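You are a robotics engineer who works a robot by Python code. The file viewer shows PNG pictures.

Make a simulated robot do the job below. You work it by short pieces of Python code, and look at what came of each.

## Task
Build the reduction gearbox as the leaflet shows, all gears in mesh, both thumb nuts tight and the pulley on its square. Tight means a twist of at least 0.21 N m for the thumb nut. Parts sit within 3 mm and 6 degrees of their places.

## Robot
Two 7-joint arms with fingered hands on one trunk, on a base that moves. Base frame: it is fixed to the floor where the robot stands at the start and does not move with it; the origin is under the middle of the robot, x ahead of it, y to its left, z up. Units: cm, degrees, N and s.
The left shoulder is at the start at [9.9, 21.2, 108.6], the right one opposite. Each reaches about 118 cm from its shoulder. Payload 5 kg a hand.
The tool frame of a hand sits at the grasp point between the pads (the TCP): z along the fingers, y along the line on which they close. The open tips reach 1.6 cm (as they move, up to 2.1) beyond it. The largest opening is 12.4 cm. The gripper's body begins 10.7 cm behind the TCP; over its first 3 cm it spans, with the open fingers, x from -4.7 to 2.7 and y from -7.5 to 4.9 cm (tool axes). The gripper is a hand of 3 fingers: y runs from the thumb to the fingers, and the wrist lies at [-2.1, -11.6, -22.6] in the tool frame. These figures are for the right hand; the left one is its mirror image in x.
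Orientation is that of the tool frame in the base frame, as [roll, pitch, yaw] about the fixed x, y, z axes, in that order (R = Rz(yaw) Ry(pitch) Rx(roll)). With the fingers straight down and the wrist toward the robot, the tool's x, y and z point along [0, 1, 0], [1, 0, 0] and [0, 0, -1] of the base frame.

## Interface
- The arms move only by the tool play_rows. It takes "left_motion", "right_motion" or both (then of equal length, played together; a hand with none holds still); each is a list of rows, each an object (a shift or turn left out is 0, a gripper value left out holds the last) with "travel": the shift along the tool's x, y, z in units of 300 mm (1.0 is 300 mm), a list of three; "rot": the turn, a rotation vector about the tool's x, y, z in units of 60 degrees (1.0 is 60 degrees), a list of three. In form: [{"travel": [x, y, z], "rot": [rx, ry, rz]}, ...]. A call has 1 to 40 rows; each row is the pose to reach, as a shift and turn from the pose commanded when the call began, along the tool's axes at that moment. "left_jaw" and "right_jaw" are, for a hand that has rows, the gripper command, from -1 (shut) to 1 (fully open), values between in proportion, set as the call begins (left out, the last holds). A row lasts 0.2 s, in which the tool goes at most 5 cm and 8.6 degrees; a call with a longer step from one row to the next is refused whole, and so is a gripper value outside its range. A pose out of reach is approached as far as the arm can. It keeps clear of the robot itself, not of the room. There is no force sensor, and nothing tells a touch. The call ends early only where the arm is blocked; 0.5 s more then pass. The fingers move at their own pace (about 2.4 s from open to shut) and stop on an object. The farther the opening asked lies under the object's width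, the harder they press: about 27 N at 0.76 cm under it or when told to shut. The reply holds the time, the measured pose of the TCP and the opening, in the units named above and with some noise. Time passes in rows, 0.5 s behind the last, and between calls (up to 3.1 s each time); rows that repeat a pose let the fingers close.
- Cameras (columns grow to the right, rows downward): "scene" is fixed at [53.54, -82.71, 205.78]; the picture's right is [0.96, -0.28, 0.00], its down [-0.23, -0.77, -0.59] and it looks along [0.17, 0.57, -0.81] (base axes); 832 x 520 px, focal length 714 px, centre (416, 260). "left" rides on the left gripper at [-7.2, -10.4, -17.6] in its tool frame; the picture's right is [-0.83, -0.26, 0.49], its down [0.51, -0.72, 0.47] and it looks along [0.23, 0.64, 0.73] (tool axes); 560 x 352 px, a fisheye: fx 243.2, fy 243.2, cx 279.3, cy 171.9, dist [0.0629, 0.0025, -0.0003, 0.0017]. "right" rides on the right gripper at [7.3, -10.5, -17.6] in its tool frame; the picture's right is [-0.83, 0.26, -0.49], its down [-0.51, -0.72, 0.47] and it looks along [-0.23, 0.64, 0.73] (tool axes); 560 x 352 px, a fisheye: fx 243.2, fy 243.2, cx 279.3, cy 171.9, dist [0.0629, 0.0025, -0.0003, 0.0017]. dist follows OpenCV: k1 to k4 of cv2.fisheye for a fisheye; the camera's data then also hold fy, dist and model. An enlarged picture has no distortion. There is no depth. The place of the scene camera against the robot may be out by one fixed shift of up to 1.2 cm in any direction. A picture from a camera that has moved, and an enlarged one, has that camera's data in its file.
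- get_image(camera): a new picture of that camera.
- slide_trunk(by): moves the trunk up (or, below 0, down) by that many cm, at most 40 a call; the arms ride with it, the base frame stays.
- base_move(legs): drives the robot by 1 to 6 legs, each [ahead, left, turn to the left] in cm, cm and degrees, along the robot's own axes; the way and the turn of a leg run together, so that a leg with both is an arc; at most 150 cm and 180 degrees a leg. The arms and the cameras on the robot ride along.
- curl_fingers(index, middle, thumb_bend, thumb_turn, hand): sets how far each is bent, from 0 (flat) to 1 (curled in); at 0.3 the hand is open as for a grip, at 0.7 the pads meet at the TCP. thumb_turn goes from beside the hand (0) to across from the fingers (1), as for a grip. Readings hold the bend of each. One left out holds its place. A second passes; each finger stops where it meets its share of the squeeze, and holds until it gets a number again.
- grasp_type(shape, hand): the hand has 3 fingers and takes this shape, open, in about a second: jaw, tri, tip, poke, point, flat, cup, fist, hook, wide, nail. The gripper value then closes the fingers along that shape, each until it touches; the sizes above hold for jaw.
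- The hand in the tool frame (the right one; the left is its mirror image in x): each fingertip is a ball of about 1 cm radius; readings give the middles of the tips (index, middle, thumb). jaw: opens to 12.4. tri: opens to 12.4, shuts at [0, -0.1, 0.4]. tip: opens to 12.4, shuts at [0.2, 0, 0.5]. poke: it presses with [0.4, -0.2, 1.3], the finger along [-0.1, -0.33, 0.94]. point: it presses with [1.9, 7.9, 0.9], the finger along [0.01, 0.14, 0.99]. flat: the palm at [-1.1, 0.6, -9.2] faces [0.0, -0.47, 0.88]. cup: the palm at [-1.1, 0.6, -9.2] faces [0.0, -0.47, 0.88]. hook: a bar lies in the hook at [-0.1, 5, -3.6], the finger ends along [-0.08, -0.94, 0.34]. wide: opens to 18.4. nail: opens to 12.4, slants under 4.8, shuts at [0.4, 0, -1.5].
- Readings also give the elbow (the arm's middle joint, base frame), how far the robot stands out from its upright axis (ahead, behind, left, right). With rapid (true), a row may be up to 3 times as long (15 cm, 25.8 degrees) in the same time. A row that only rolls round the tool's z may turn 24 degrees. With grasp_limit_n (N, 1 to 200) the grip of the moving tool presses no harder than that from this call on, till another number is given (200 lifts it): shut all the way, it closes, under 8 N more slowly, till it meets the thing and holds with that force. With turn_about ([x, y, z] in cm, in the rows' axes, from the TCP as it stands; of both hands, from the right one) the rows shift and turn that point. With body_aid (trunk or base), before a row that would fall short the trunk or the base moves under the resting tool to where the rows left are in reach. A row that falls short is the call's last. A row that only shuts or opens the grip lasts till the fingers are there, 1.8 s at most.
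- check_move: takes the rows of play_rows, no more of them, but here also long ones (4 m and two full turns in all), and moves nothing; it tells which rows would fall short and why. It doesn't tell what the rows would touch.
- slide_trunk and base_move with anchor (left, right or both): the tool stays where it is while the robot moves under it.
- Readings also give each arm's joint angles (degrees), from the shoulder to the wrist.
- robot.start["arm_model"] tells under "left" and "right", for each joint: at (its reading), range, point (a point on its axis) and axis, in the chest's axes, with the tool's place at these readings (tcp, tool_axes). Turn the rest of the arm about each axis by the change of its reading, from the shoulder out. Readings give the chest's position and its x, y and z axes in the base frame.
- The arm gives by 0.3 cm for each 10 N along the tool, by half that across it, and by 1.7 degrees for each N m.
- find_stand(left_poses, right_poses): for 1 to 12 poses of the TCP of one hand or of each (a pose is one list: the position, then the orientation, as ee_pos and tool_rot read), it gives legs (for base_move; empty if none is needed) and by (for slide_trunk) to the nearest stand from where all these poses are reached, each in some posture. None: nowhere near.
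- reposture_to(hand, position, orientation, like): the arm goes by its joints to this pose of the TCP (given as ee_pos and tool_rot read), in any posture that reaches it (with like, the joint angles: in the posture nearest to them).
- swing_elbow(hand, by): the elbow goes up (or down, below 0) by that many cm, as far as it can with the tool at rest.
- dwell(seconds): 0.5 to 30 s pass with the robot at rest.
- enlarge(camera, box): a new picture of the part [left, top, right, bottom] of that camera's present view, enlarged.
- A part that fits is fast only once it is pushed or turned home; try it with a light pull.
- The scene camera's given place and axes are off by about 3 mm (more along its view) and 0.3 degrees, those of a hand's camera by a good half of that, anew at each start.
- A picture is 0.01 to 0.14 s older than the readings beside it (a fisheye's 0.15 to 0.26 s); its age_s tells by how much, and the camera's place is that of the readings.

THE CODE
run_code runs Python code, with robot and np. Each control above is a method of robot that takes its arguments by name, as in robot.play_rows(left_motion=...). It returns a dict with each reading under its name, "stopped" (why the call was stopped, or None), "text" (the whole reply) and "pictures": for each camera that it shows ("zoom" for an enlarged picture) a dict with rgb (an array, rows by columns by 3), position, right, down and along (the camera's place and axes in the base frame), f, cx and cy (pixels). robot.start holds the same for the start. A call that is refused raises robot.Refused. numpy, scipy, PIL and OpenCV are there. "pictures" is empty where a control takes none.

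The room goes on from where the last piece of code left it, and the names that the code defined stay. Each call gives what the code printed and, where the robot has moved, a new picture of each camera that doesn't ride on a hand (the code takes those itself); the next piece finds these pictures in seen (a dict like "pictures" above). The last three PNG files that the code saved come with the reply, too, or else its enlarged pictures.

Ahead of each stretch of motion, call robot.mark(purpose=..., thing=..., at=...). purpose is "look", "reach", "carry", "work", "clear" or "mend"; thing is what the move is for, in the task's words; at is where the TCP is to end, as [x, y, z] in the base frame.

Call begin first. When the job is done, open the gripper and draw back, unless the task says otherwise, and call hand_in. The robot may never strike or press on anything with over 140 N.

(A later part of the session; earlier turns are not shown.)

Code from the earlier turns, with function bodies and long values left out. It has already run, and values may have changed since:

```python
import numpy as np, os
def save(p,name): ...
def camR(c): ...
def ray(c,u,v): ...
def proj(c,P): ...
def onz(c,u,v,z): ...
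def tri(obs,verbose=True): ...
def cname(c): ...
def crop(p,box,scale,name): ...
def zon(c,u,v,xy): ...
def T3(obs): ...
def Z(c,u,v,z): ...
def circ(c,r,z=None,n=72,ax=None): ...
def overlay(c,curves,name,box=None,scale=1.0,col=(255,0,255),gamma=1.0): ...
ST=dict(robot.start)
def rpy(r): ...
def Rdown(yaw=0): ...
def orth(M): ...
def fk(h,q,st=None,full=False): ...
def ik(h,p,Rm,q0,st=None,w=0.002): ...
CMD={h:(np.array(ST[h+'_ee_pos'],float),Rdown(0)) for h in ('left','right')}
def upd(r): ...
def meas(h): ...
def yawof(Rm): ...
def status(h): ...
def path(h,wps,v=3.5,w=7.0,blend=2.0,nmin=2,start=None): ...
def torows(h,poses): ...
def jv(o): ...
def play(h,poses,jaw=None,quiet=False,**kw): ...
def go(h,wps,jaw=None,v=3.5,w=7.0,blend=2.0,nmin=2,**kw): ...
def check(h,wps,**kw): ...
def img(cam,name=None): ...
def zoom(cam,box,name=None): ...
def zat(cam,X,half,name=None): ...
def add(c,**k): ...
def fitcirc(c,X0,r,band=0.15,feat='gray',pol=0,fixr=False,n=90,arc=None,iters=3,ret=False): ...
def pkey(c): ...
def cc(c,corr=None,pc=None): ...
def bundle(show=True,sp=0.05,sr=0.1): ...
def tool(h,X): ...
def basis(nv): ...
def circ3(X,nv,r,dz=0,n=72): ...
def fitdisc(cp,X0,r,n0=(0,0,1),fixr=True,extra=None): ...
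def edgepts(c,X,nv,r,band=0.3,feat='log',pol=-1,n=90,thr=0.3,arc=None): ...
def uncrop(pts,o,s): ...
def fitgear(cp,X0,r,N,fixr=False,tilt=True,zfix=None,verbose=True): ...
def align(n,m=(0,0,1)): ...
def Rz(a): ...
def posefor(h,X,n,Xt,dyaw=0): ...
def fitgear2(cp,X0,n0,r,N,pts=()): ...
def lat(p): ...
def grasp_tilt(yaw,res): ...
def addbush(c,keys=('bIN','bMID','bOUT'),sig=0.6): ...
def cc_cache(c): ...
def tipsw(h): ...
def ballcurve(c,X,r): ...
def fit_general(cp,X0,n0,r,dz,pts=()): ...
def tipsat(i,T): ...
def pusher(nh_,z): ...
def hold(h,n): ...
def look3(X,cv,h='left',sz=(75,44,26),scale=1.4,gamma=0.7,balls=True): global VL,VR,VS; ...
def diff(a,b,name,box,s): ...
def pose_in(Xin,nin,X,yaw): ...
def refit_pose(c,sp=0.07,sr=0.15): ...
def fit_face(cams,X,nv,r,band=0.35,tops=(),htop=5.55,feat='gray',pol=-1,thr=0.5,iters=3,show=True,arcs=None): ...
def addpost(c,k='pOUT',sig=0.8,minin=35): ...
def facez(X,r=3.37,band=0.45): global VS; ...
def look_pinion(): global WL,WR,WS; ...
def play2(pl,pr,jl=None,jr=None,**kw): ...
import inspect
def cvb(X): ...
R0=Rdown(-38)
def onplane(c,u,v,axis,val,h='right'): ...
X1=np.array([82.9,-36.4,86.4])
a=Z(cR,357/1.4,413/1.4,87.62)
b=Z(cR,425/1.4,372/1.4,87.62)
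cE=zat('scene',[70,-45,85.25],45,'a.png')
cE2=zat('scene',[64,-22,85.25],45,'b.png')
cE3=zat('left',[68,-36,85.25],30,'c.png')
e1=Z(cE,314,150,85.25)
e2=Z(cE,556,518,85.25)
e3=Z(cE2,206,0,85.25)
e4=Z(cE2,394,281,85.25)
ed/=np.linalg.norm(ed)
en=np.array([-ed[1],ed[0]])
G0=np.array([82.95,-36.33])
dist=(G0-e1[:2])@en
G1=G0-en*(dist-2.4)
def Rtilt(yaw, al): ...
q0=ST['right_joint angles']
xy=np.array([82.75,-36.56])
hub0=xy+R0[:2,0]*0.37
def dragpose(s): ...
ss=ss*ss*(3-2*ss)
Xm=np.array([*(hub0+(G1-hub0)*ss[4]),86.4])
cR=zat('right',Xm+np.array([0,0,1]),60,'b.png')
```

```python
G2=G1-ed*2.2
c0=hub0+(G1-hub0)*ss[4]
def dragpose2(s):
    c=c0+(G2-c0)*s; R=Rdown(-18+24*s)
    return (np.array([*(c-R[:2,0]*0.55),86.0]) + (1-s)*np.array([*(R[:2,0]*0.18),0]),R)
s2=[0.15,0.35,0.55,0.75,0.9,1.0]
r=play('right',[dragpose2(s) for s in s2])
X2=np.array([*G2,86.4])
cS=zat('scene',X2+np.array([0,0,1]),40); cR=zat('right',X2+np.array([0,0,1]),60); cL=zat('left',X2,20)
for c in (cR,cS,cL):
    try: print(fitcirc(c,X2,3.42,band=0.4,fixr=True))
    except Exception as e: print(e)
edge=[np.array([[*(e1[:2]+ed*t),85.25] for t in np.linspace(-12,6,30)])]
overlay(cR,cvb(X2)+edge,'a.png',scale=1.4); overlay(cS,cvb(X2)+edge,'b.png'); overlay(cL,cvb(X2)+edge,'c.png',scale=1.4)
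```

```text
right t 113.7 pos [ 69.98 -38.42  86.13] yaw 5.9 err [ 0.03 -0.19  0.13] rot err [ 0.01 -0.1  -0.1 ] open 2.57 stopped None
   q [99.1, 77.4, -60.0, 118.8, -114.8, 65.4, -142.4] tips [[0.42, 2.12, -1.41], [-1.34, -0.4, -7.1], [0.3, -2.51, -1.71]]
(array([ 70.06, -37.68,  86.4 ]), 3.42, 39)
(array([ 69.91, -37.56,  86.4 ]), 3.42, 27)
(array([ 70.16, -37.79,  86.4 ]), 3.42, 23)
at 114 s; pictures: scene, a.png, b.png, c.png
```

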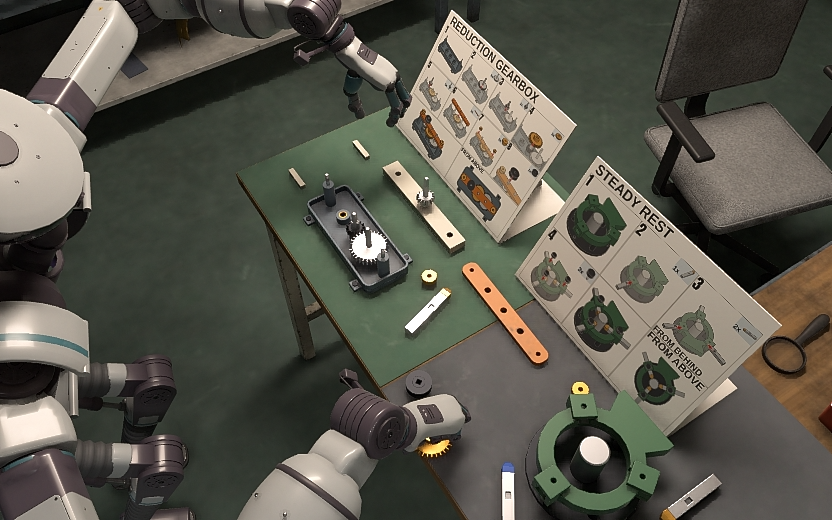

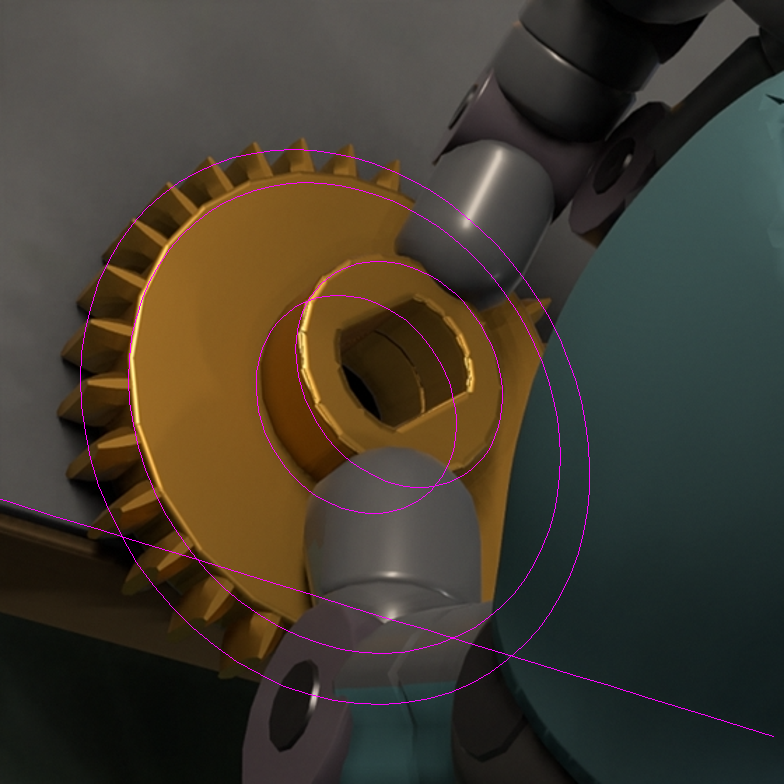

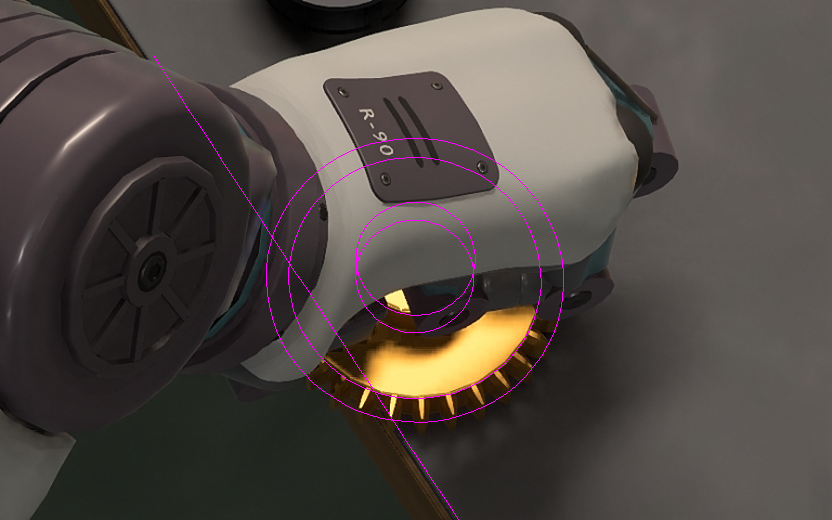

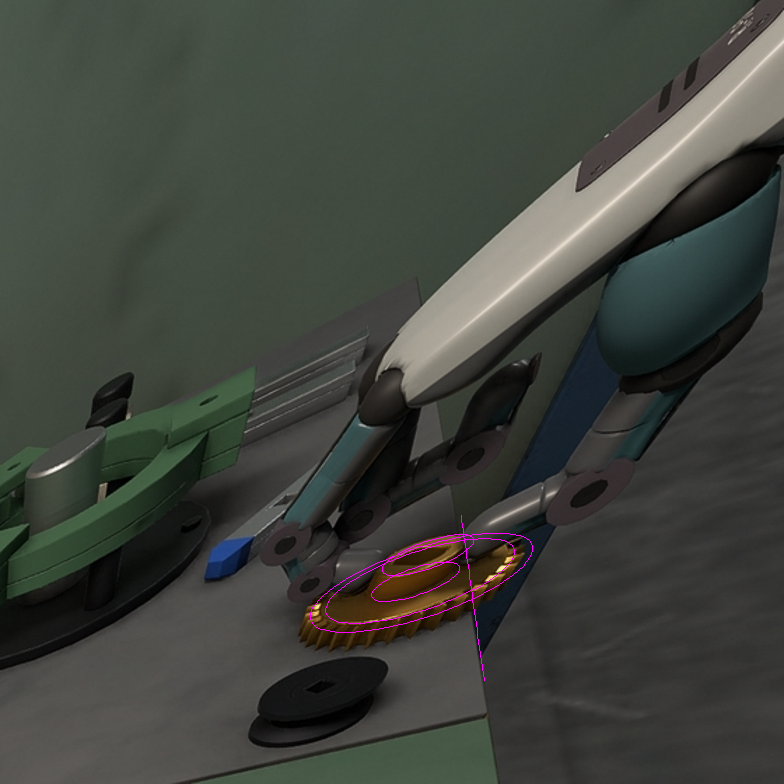

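```python
def dirof(c,p1,p2,z,s=1.0):
    a=Z(c,p1[0]/s,p1[1]/s,z); b=Z(c,p2[0]/s,p2[1]/s,z); return np.degrees(np.arctan2(*(a-b)[[1,0]]))%180
print(dirof(cR,(339,333),(415,297),87.62,1.4),dirof(cR,(398,431),(470,392),87.62,1.4))
tips_px=[(302,138),(351,145),(398,160),(255,142),(210,157),(88,383),(88,323),(97,448),(124,512),(160,572),(203,617),(550,300)]
Xc=np.array([70.06,-37.68])
for u,v in tips_px:
    q=Z(cR,u/1.4,v/1.4,86.38)[:2]-Xc
    print((u,v),round(np.linalg.norm(q),2),round(np.degrees(np.arctan2(q[1],q[0]))%12,1))
tips_s=[(362,408),(393,417),(422,419),(452,414),(481,404),(505,388),(527,367)]
Xc=np.array([69.91,-37.56])
for u,v in tips_s:
    q=Z(cS,u,v,86.38)[:2]-Xc
    print((u,v),round(np.linalg.norm(q),2),round(np.degrees(np.arctan2(q[1],q[0]))%12,1))
cL=zat('left',X2+np.array([0,0,1.5]),10,'c.png')
```

```text
148.01186760243044 147.71133202369634
(302, 138) 4.01 3.3
(351, 145) 3.99 3.2
(398, 160) 4.0 3.3
(255, 142) 4.01 3.1
(210, 157) 4.0 3.0
(88, 383) 4.0 3.3
(88, 323) 4.04 3.6
(97, 448) 4.02 3.4
(124, 512) 3.99 3.7
(160, 572) 4.01 3.9
(203, 617) 4.0 2.7
(550, 300) 3.98 3.0
(362, 408) 4.02 4.6
(393, 417) 4.05 4.7
(422, 419) 4.06 3.5
(452, 414) 4.03 2.9
(481, 404) 4.03 2.5
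(505, 388) 3.98 1.6
(527, 367) 3.96 1.6
at 114 s; pictures: c.png
```

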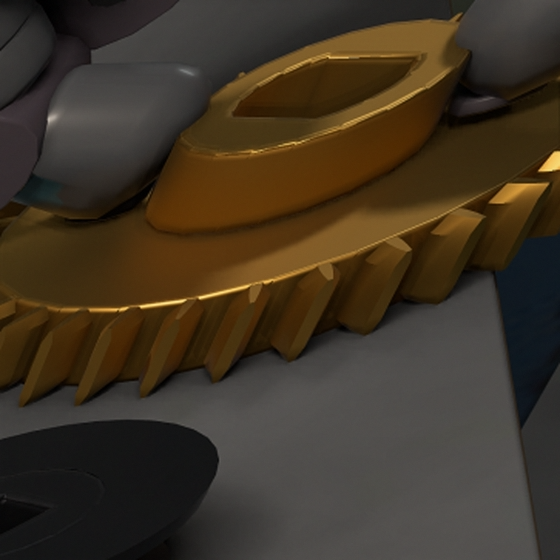

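```python
yawG=1.6; al=21.4
O=np.array([70.02,-37.64,85.25]); uu=np.array([np.cos(np.radians(yawG)),np.sin(np.radians(yawG)),0]); ww=np.array([-uu[1],uu[0],0])
RG=Rtilt(yawG,al); pG=O-1.69*uu+0.35*ww+np.array([0,0,1.27])
robot.mark(purpose='reach',thing='brass gear',at=list(pG.round(2)))
p,R=CMD['right']
rows=[(p,R),(p+np.array([0,0,0.1]),R),(p+np.array([0,0,1.5]),R),(p+np.array([-0.3,0.2,3.2]),Rtilt(5,3)),(p+np.array([-0.7,0.5,4.5]),Rtilt(4,7))]
r=play('right',rows,jaw=jv(4.2))
r=robot.grasp_type(shape='jaw',hand='right'); upd(r)
p1=CMD['right'][0]; pH=pG+np.array([0,0,1.9])
rows=[(p1+(pH-p1)*s+np.array([0,0,0.8*np.sin(np.pi*s)]),Rtilt(4+(yawG-4)*t,7+(al-7)*t)) for s,t in [(0.05,0.2),(0.15,0.4),(0.3,0.6),(0.5,0.8),(0.7,0.95),(0.9,1),(1,1)]]
r=play('right',rows,jaw=jv(6.4))
X2=np.array([O[0],O[1],86.4])
T=tipsw('right'); print([((t-O)@uu,(t-O)@ww,(t-O)[2]) for t in T])
cS=zat('scene',X2+np.array([0,0,1]),40); cR=zat('right',X2+np.array([0,0,1]),65); cL=zat('left',X2+np.array([0,0,1.5]),14)
def balls(c,h='right'): return [ballcurve(c,t,r_) for t,r_ in zip(tipsw(h),[0.9,0.9,1.05])]
for c in (cR,cS,cL):
    try: print(fitcirc(c,X2,3.42,band=0.3,fixr=True))
    except Exception as e: print(e)
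overlay(cR,cvb(X2)+balls(cR),'a.png',scale=1.4); overlay(cS,cvb(X2)+balls(cS),'b.png'); overlay(cL,cvb(X2)+balls(cL),'c.png',scale=1.4)
```

```text
right t 116.0 pos [ 69.4  -37.91  90.47] yaw 4.1 err [ 0.15 -0.18 -0.03] rot err [-0.19 -0.21  0.1 ] open 4.21 stopped None
   q [99.5, 80.5, -57.5, 124.1, -118.9, 63.3, -136.8] tips [[0.27, 3.08, -1.51], [-1.33, -0.36, -5.71], [0.27, -3.21, -1.68]]
right t 118.9 pos [ 68.46 -37.63  88.36] yaw 1.7 err [ 0.14 -0.29 -0.06] rot err [-0.1 -0.1  0.1] open 6.24 stopped None
   q [91.6, 86.8, -59.9, 131.9, -143.5, 50.2, -117.4] tips [[0.81, 3.99, 0.51], [-1.55, 4.11, 0.52], [-0.03, -4.08, 0.38]]
[(np.float64(2.3387464969447387), np.float64(0.8720809969006544), np.float64(4.096411714436655)), (np.float64(2.458180304775926), np.float64(-1.4876500305203002), np.float64(4.1352066080927585)), (np.float64(-5.215882212825801), np.float64(0.013944669992810398), np.float64(1.261171494992837))]
(array([ 69.93, -37.68,  86.4 ]), 3.42, 31)
(array([ 69.92, -37.61,  86.4 ]), 3.42, 32)
(array([ 70.11, -37.91,  86.4 ]), 3.42, 39)
at 119 s; pictures: scene, a.png, b.png, c.png
```

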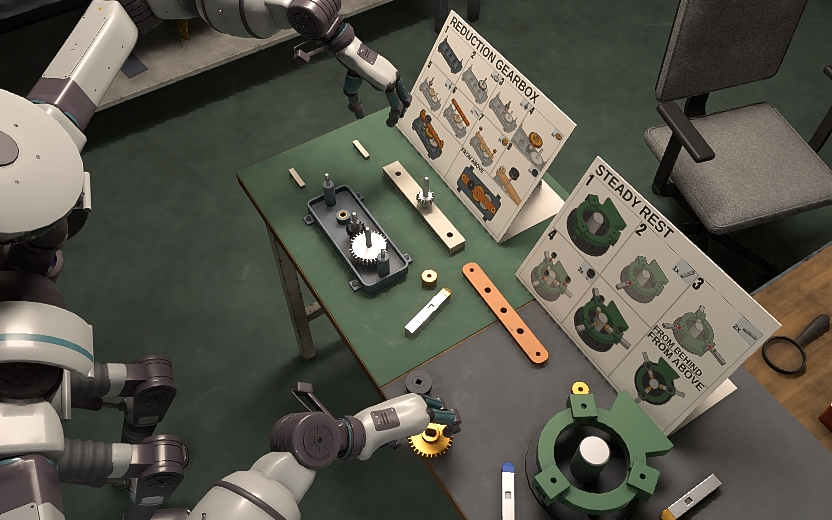

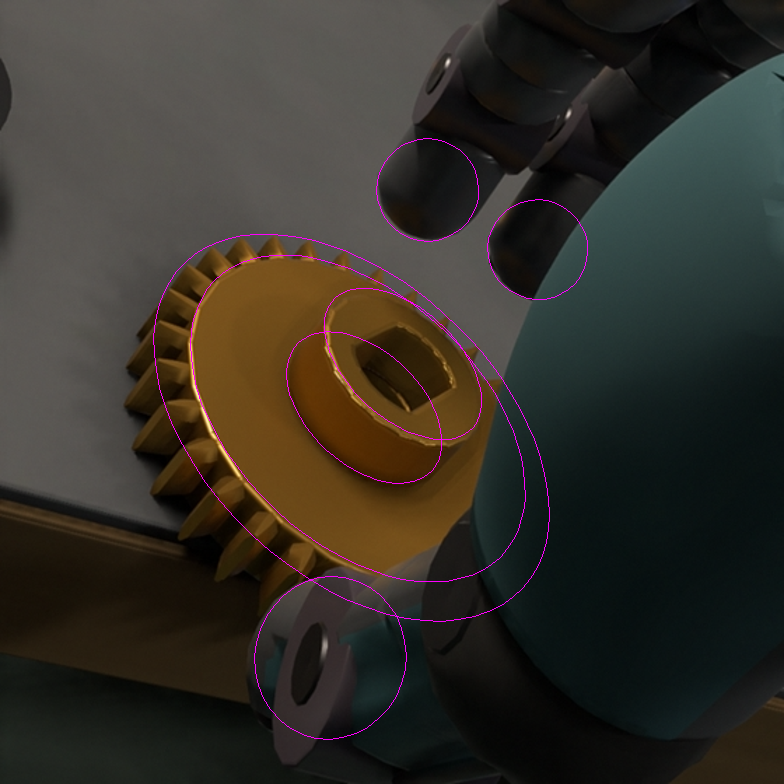

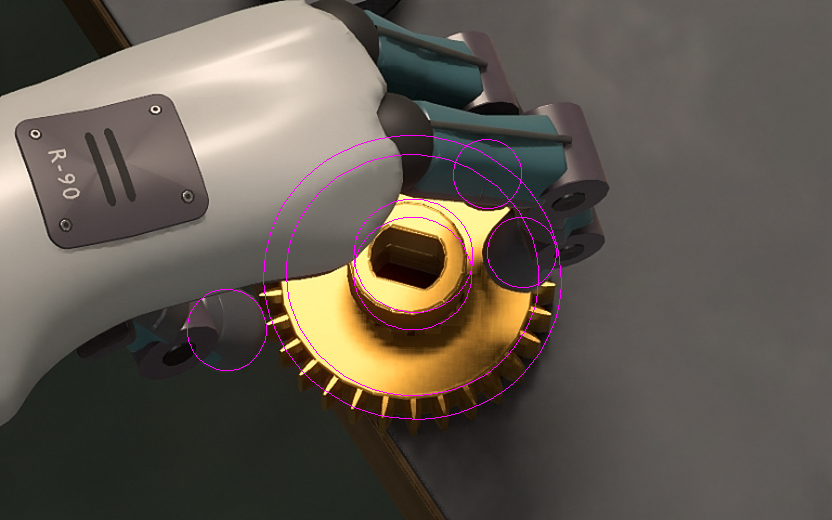

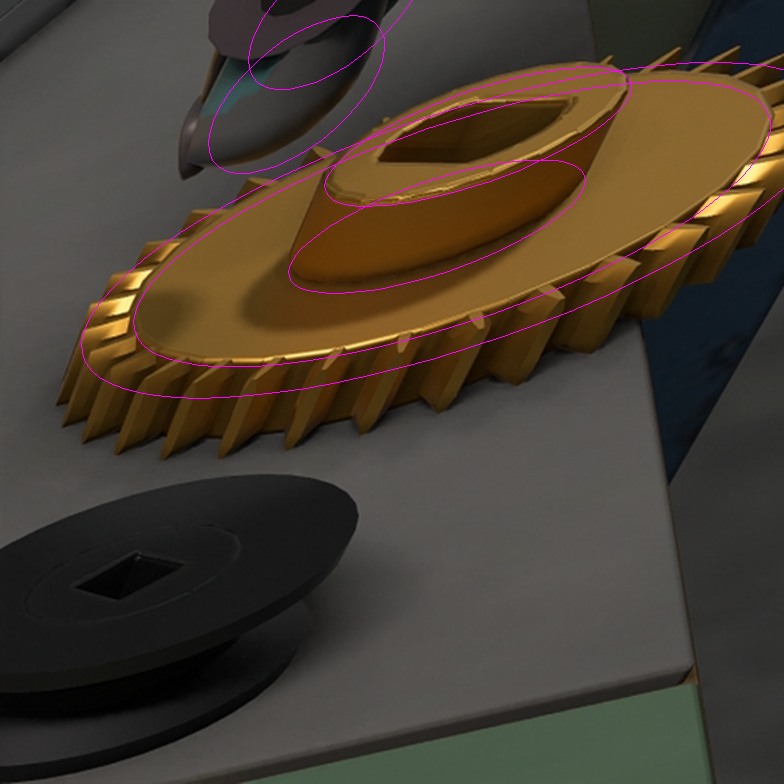

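```python
O=np.array([69.93,-37.64,85.25]); X2=np.array([O[0],O[1],86.4])
p,R=CMD['right']
pG=p+0.27*ww-0.3*uu+np.array([0,0,-1.92])
rows=[(pG+np.array([0,0,dz]),RG) for dz in (1.85,1.3,0.7,0.25,0.0)]
r=play('right',rows,jaw=jv(6.9))
def rep():
    T=tipsw('right'); print([np.round([(t-O)@uu,(t-O)@ww,(t-O)[2]],2) for t in T])
    global cS,cR,cL
    cS=zat('scene',X2+np.array([0,0,1]),40); cR=zat('right',X2+np.array([0,0,1]),65); cL=zat('left',X2+np.array([0,0,0.5]),20)
    overlay(cR,cvb(X2)[1:2]+balls(cR),'a.png',scale=1.4); overlay(cS,cvb(X2)[1:2]+balls(cS),'b.png'); overlay(cL,cvb(X2)[1:2]+balls(cL),'c.png',scale=1.4)
rep()
```

```text
right t 120.3 pos [ 68.07 -37.15  86.38] yaw 1.6 err [ 0.06 -0.07 -0.12] rot err [-0.1 -0.1  0. ] open 6.74 stopped None
   q [89.6, 86.5, -60.8, 132.4, -147.2, 49.7, -114.8] tips [[0.83, 4.34, 0.45], [-1.56, 4.45, 0.46], [-0.01, -4.52, 0.42]]
[array([2.36, 1.37, 2.3 ]), array([ 2.46, -1.02,  2.34]), array([-5.9 ,  0.53, -0.92])]
at 120 s; pictures: scene, a.png, b.png, c.png
```

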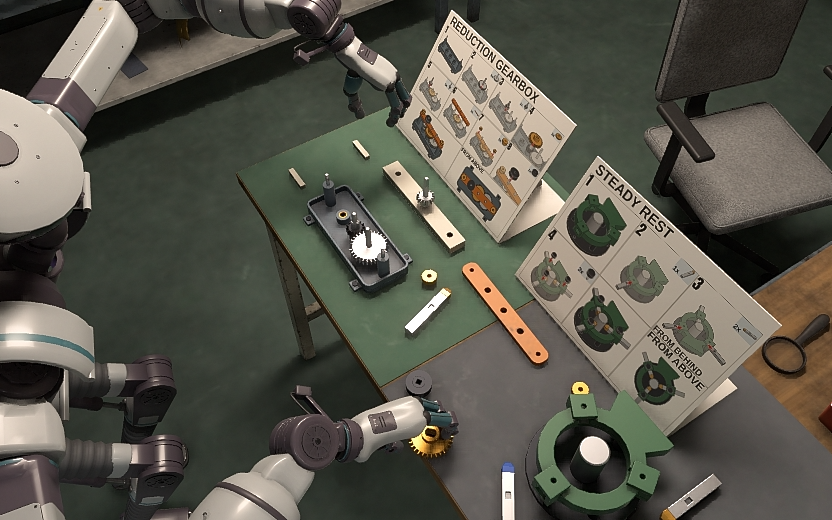

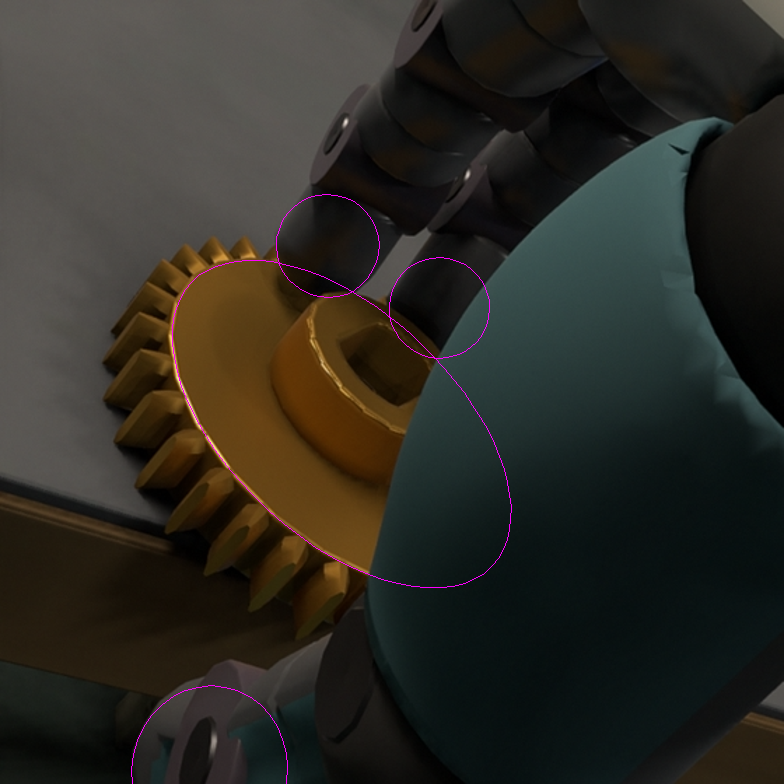

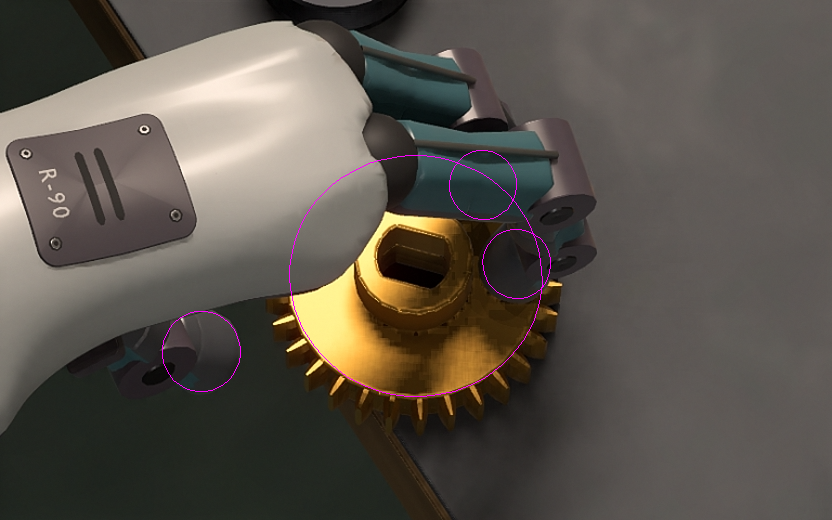

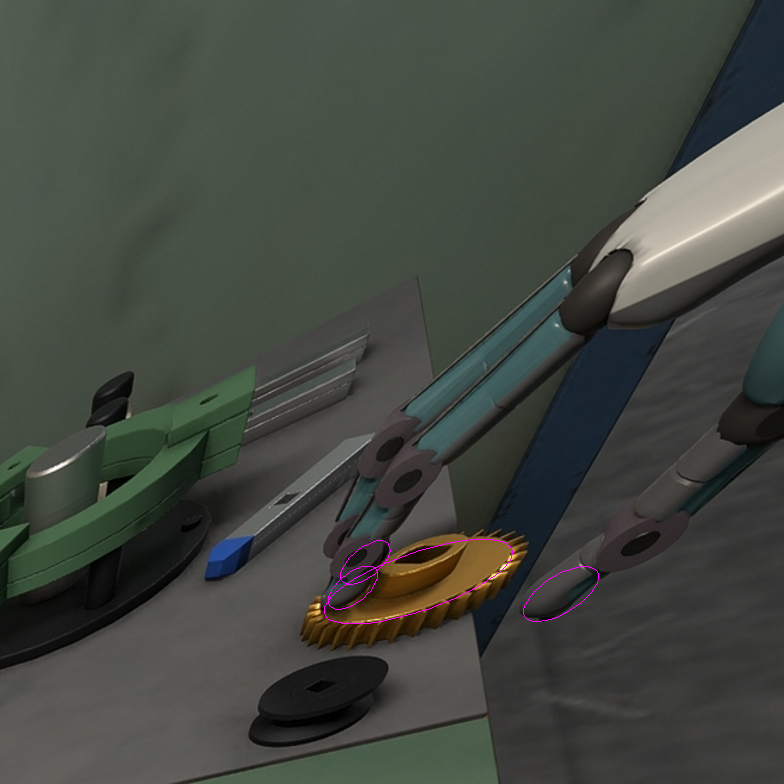

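```python
T=tipsw('right')
c=zat('left',T[0]+np.array([-0.8,0,-0.5]),9,'a.png')
c=zat('right',T[0]+np.array([-0.3,0,-0.5]),22,'b.png')
```

```text
at 120 s; pictures: a.png, b.png
```

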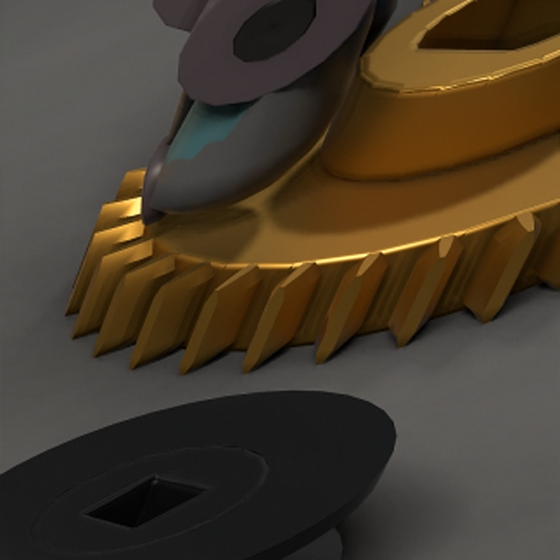

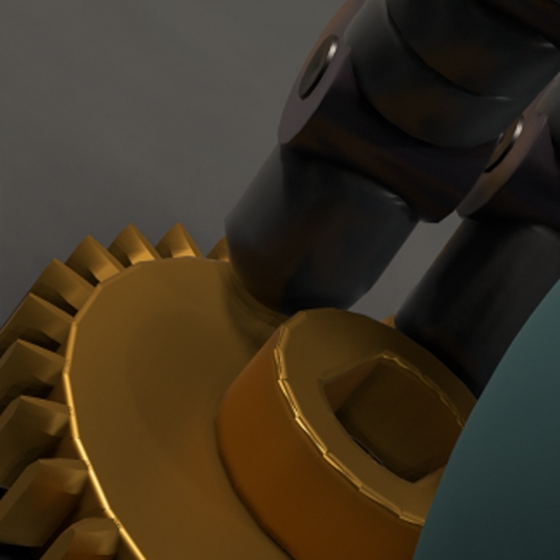

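```python
p,R=CMD['right']
al2=20.2; R2=Rtilt(yawG,al2)
f_t=np.array([-0.35,4.4,0.46]); F=p+R@f_t
F2=F-0.18*uu-0.1*ww
p2=F2-R2@f_t
r=play('right',[(p2,R2)]*2)
r=play('right',hold('right',5),jaw=jv(4.4),grasp_limit_n=22)
rep()
```

```text
right t 120.9 pos [ 67.91 -37.26  86.55] yaw 1.6 err [ 0.1  -0.08 -0.04] rot err [ 0.11 -0.2  -0.  ] open 6.74 stopped None
   q [90.0, 86.7, -60.6, 132.2, -145.2, 49.8, -116.0] tips [[0.83, 4.34, 0.45], [-1.56, 4.45, 0.46], [-0.01, -4.52, 0.42]]
right t 122.8 pos [ 67.88 -37.36  86.66] yaw 1.7 err [ 0.07 -0.18  0.07] rot err [ 0.11 -0.3   0.1 ] open 5.17 stopped None
   q [90.0, 86.7, -60.5, 132.2, -145.2, 49.7, -116.1] tips [[0.87, 3.61, 0.49], [-1.55, 3.8, 0.41], [0.09, -3.22, 0.29]]
[array([1.51, 1.21, 2.22]), array([ 1.66, -1.21,  2.35]), array([-4.96,  0.42,  0.01])]
at 123 s; pictures: scene, a.png, b.png, c.png
```

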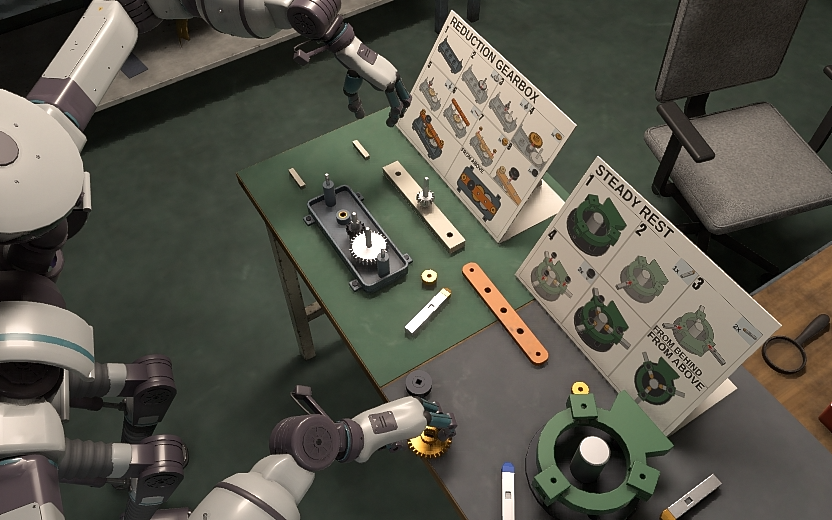

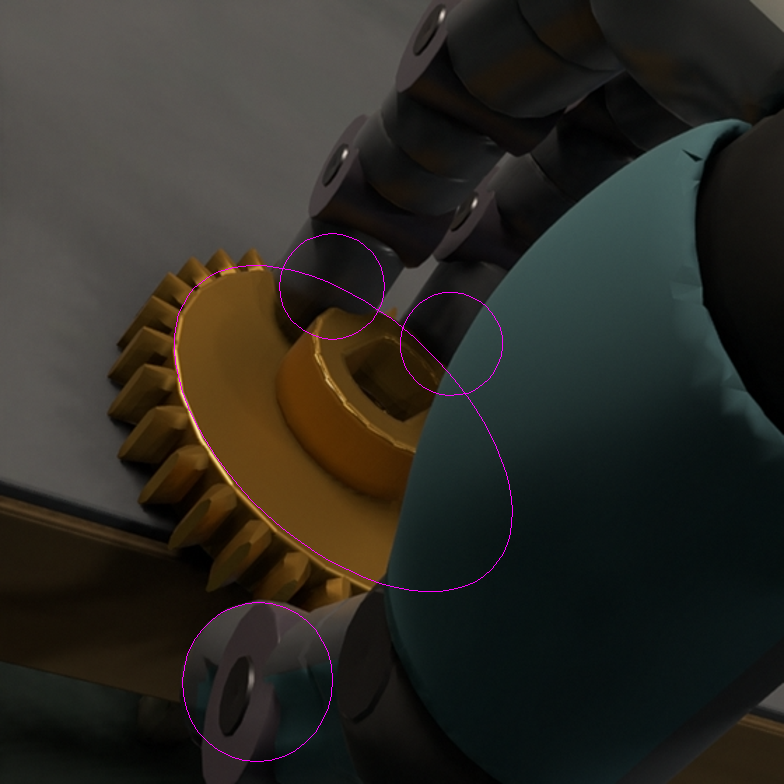

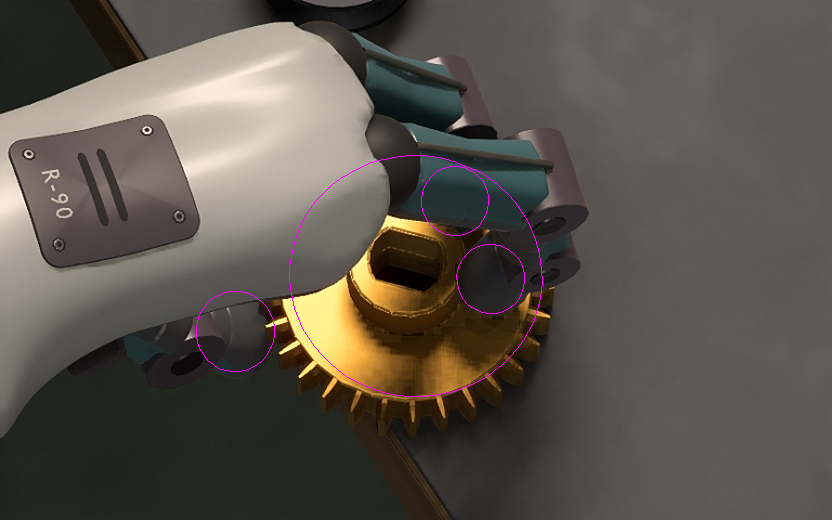

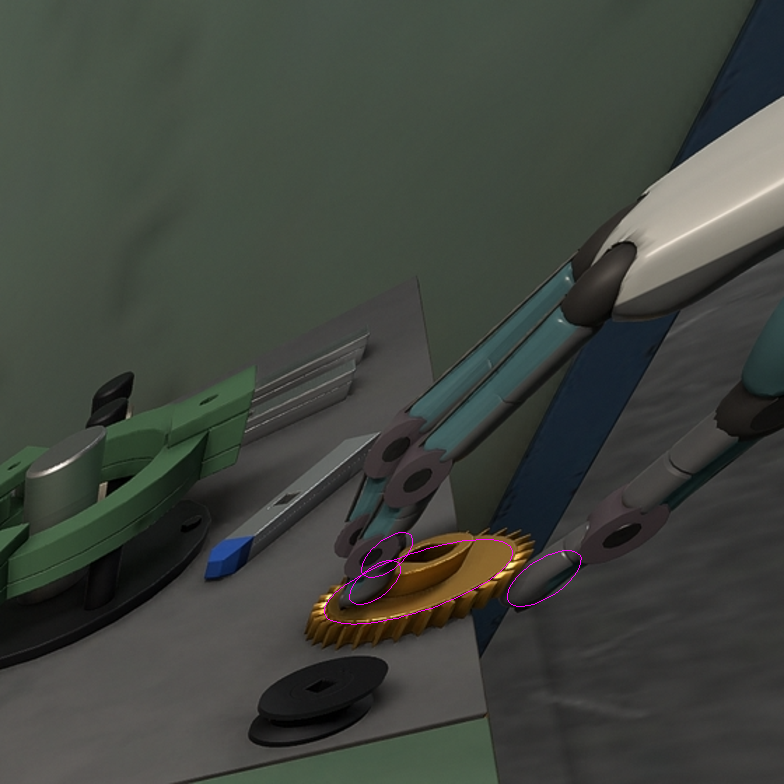

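```python
p,R=CMD['right']
f_t=np.array([-0.35,3.7,0.45]); F=p+R@f_t
R3=Rtilt(yawG,23.3); p3=F+np.array([0,0,0.05])-R3@f_t
r=play('right',[(p,R),(p3,R3),(p3,R3)],jaw=jv(5.9))
r=play('right',hold('right',5),jaw=jv(4.3),grasp_limit_n=24)
O=np.array([69.66,-37.65,85.25]); X2=np.array([O[0],O[1],86.4])
rep()
for c in (cR,cS):
    print(fitcirc(c,X2,3.42,band=0.3,fixr=True))
```

```text
right t 124.4 pos [ 67.85 -37.32  86.46] yaw 1.6 err [-0.01 -0.14  0.02] rot err [ 0.  -0.1  0. ] open 5.93 stopped None
   q [88.6, 87.5, -61.1, 133.2, -151.1, 48.1, -111.8] tips [[0.9, 3.97, 0.55], [-1.52, 4.17, 0.45], [-0.06, -3.79, 0.27]]
right t 126.6 pos [ 67.96 -37.35  86.59] yaw 1.7 err [ 0.1  -0.17  0.15] rot err [ 0.02 -0.6   0.1 ] open 4.9 stopped None
   q [88.4, 87.8, -61.2, 133.3, -152.1, 47.5, -111.0] tips [[0.82, 3.46, 0.49], [-1.58, 3.89, 0.36], [0.02, -2.92, 0.29]]
[array([1.67, 1.17, 2.29]), array([ 2.01, -1.23,  2.59]), array([-4.24,  0.36, -0.11])]
(array([ 69.56, -37.78,  86.4 ]), 3.42, 28)
(array([ 69.58, -37.49,  86.4 ]), 3.42, 27)
at 127 s; pictures: scene, a.png, b.png, c.png
```

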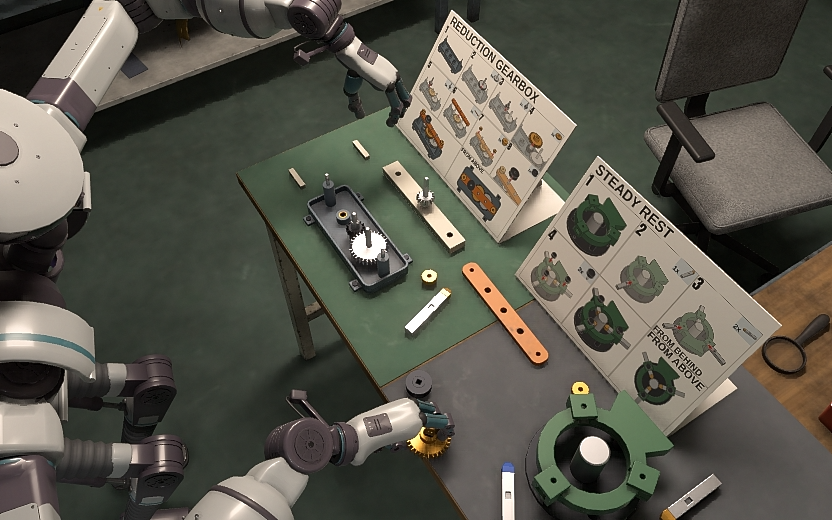

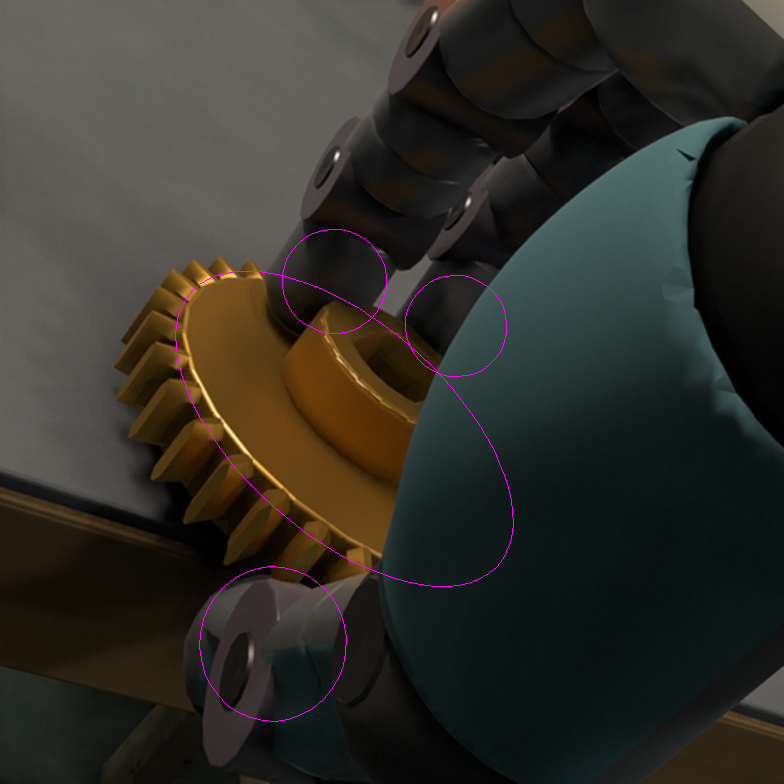

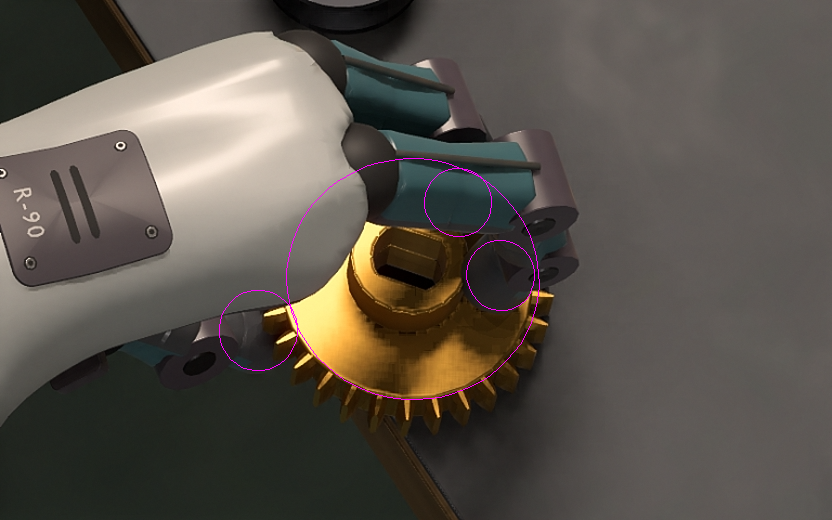

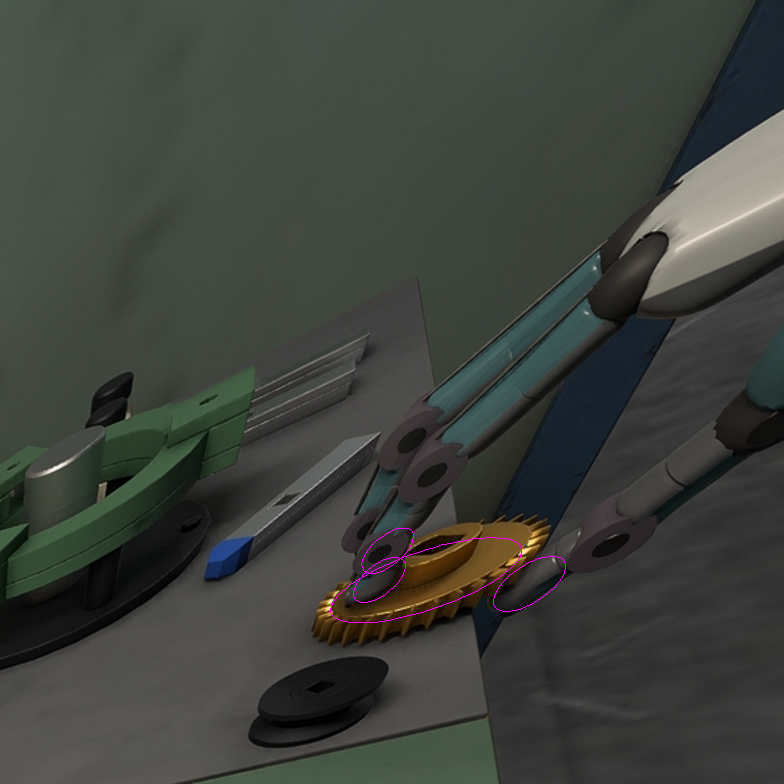

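```python
T=tipsw('right')
c1=zat('left',T[2]+np.array([0.8,0,0.3]),8,'a.png')
c2=zat('left',T[0]+np.array([0,0,-0.5]),8,'b.png')
c3=zat('right',T[2]+np.array([0.8,0,0.3]),35,'c.png')
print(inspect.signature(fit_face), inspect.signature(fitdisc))
print(fit_face.__doc__, fitdisc.__doc__)
```

```text
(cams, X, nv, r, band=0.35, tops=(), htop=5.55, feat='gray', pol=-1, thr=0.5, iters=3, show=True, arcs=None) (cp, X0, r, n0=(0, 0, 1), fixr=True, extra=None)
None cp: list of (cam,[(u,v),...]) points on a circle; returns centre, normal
at 127 s; pictures: a.png, b.png, c.png
```

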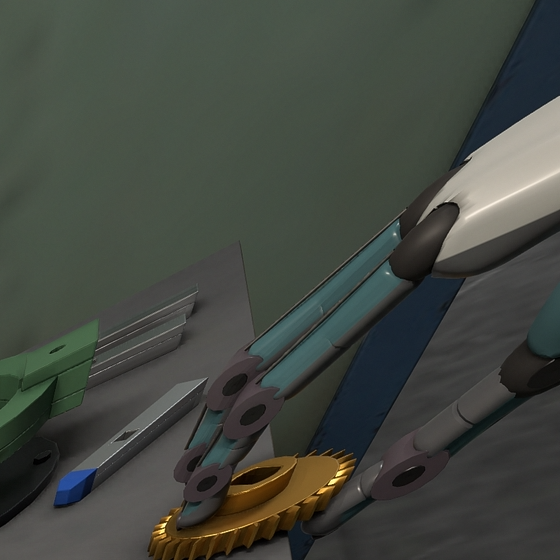

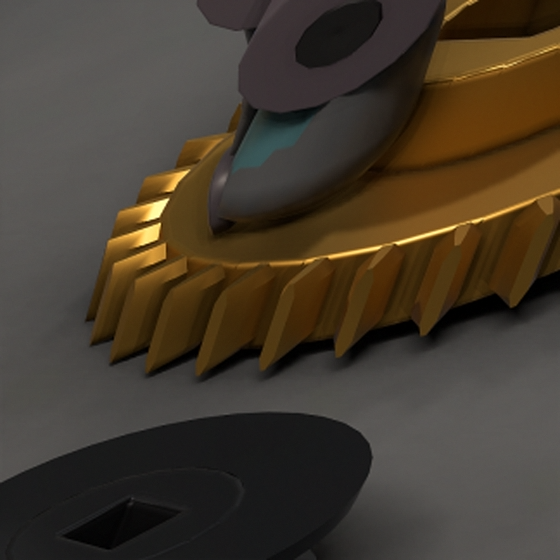

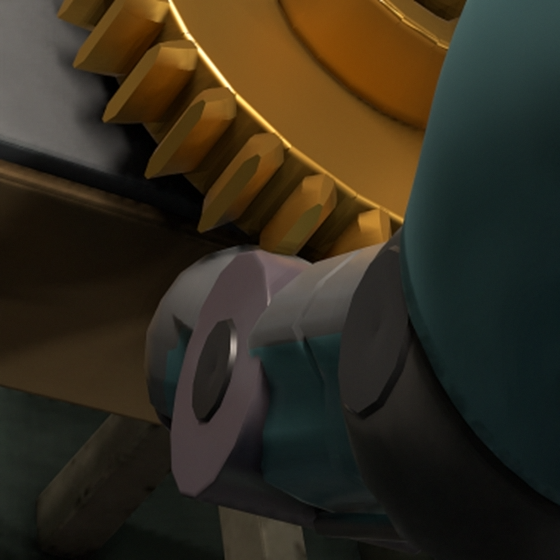

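```python
n0=np.array([0,0,1.0])+0.09*uu; n0/=np.linalg.norm(n0)
Xi=X2+np.array([0,0,0.3])
res=fit_face([cR,cS,cL],Xi,n0,3.42,band=0.25)
print(res)
Xf,nf=res[0],res[1]
def cvg(X,n): return [circ3(X,n,3.42,0),circ3(X,n,1.58,1.22),circ3(X,n,3.985,-1.15)]
overlay(cR,cvg(Xf,nf)+balls(cR),'a.png',scale=1.4); overlay(cS,cvg(Xf,nf)+balls(cS),'b.png'); overlay(cL,cvg(Xf,nf)+balls(cL),'c.png',box=[200,330,450,480],scale=3.3)
def ingear(X,n,Pt):
    u_=uu-n*(uu@n); u_/=np.linalg.norm(u_); w_=np.cross(n,u_); d=Pt-(X-1.15*n); return np.round([d@u_,d@w_,d@n],2)
print([ingear(Xf,nf,t) for t in tipsw('right')])
```

```text
centre [ 69.44 -37.64  86.79] tilt deg [4.26 0.66] r 3.42 rms 0.048 sd [0.01 0.01 0.01] [0.14 0.14]
(array([ 69.44, -37.64,  86.79]), array([0.07, 0.01, 1.  ]))
[array([1.82, 1.15, 2.06]), array([ 2.15, -1.25,  2.35]), array([-3.89,  0.36, -0.79])]
at 127 s; pictures: a.png, b.png, c.png
```

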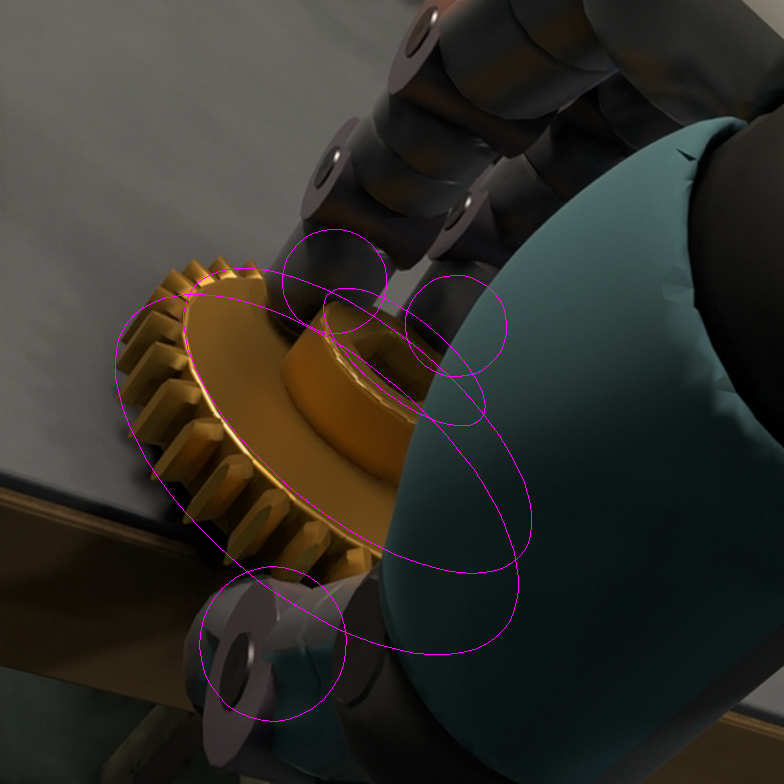

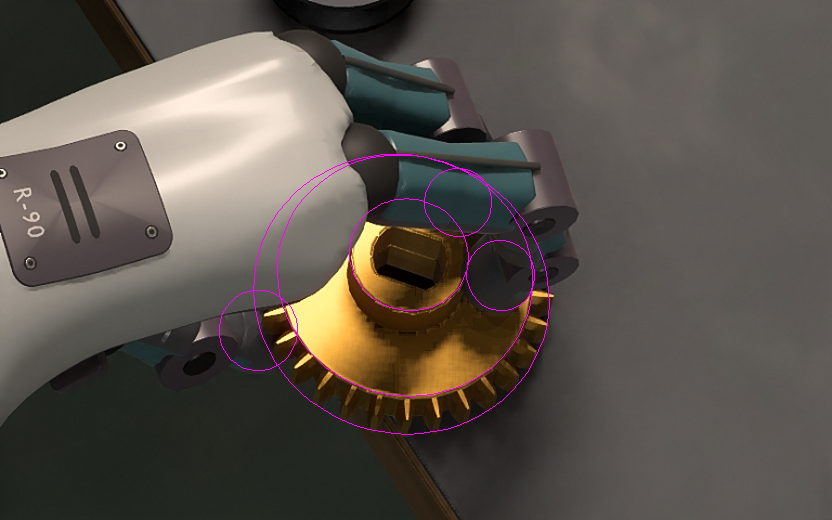

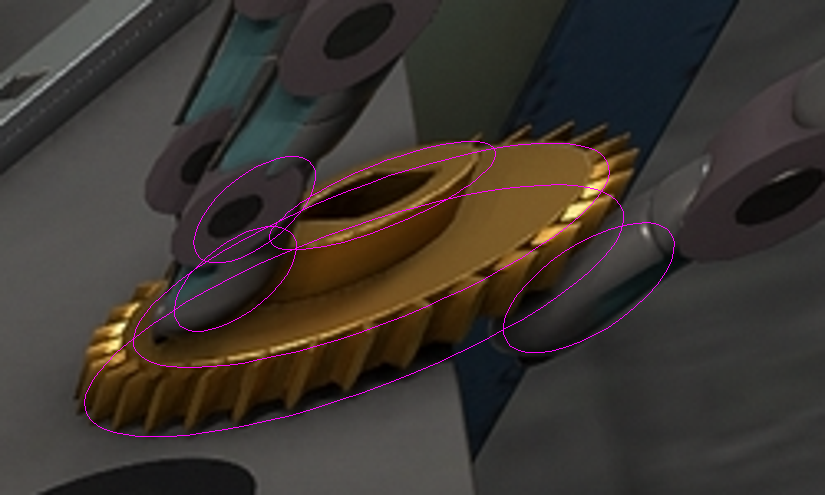

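```python
robot.mark(purpose='mend',thing='brass gear',at=[67.9,-37.2,86.54])
p,R=CMD['right']
R4=Rtilt(yawG,21.7); p4=np.array([67.9,-37.18,86.56])
r=play('right',[(p,R),(p,R),(p4,R4),(p4,R4)],jaw=jv(6.1))
O=np.array([69.5,-37.65,85.25]); X2=np.array([O[0],O[1],86.4])
rep()
for c in (cR,cS):
    print(fitcirc(c,X2,3.42,band=0.3,fixr=True))
```

```text
right t 128.3 pos [ 67.77 -37.3   86.56] yaw 1.6 err [-0.13 -0.12  0.  ] rot err [-0.  0.  0.] open 5.73 stopped None
   q [89.2, 87.1, -60.6, 132.9, -147.9, 49.3, -114.1] tips [[0.93, 3.96, 0.5], [-1.63, 4.05, 0.48], [-0.01, -3.51, 0.26]]
[array([2.14, 1.33, 2.31]), array([ 2.22, -1.23,  2.36]), array([-4.88,  0.39, -0.23])]
(array([ 69.68, -37.7 ,  86.4 ]), 3.42, 34)
(array([ 69.38, -37.69,  86.4 ]), 3.42, 29)
at 128 s; pictures: scene, a.png, b.png, c.png
```

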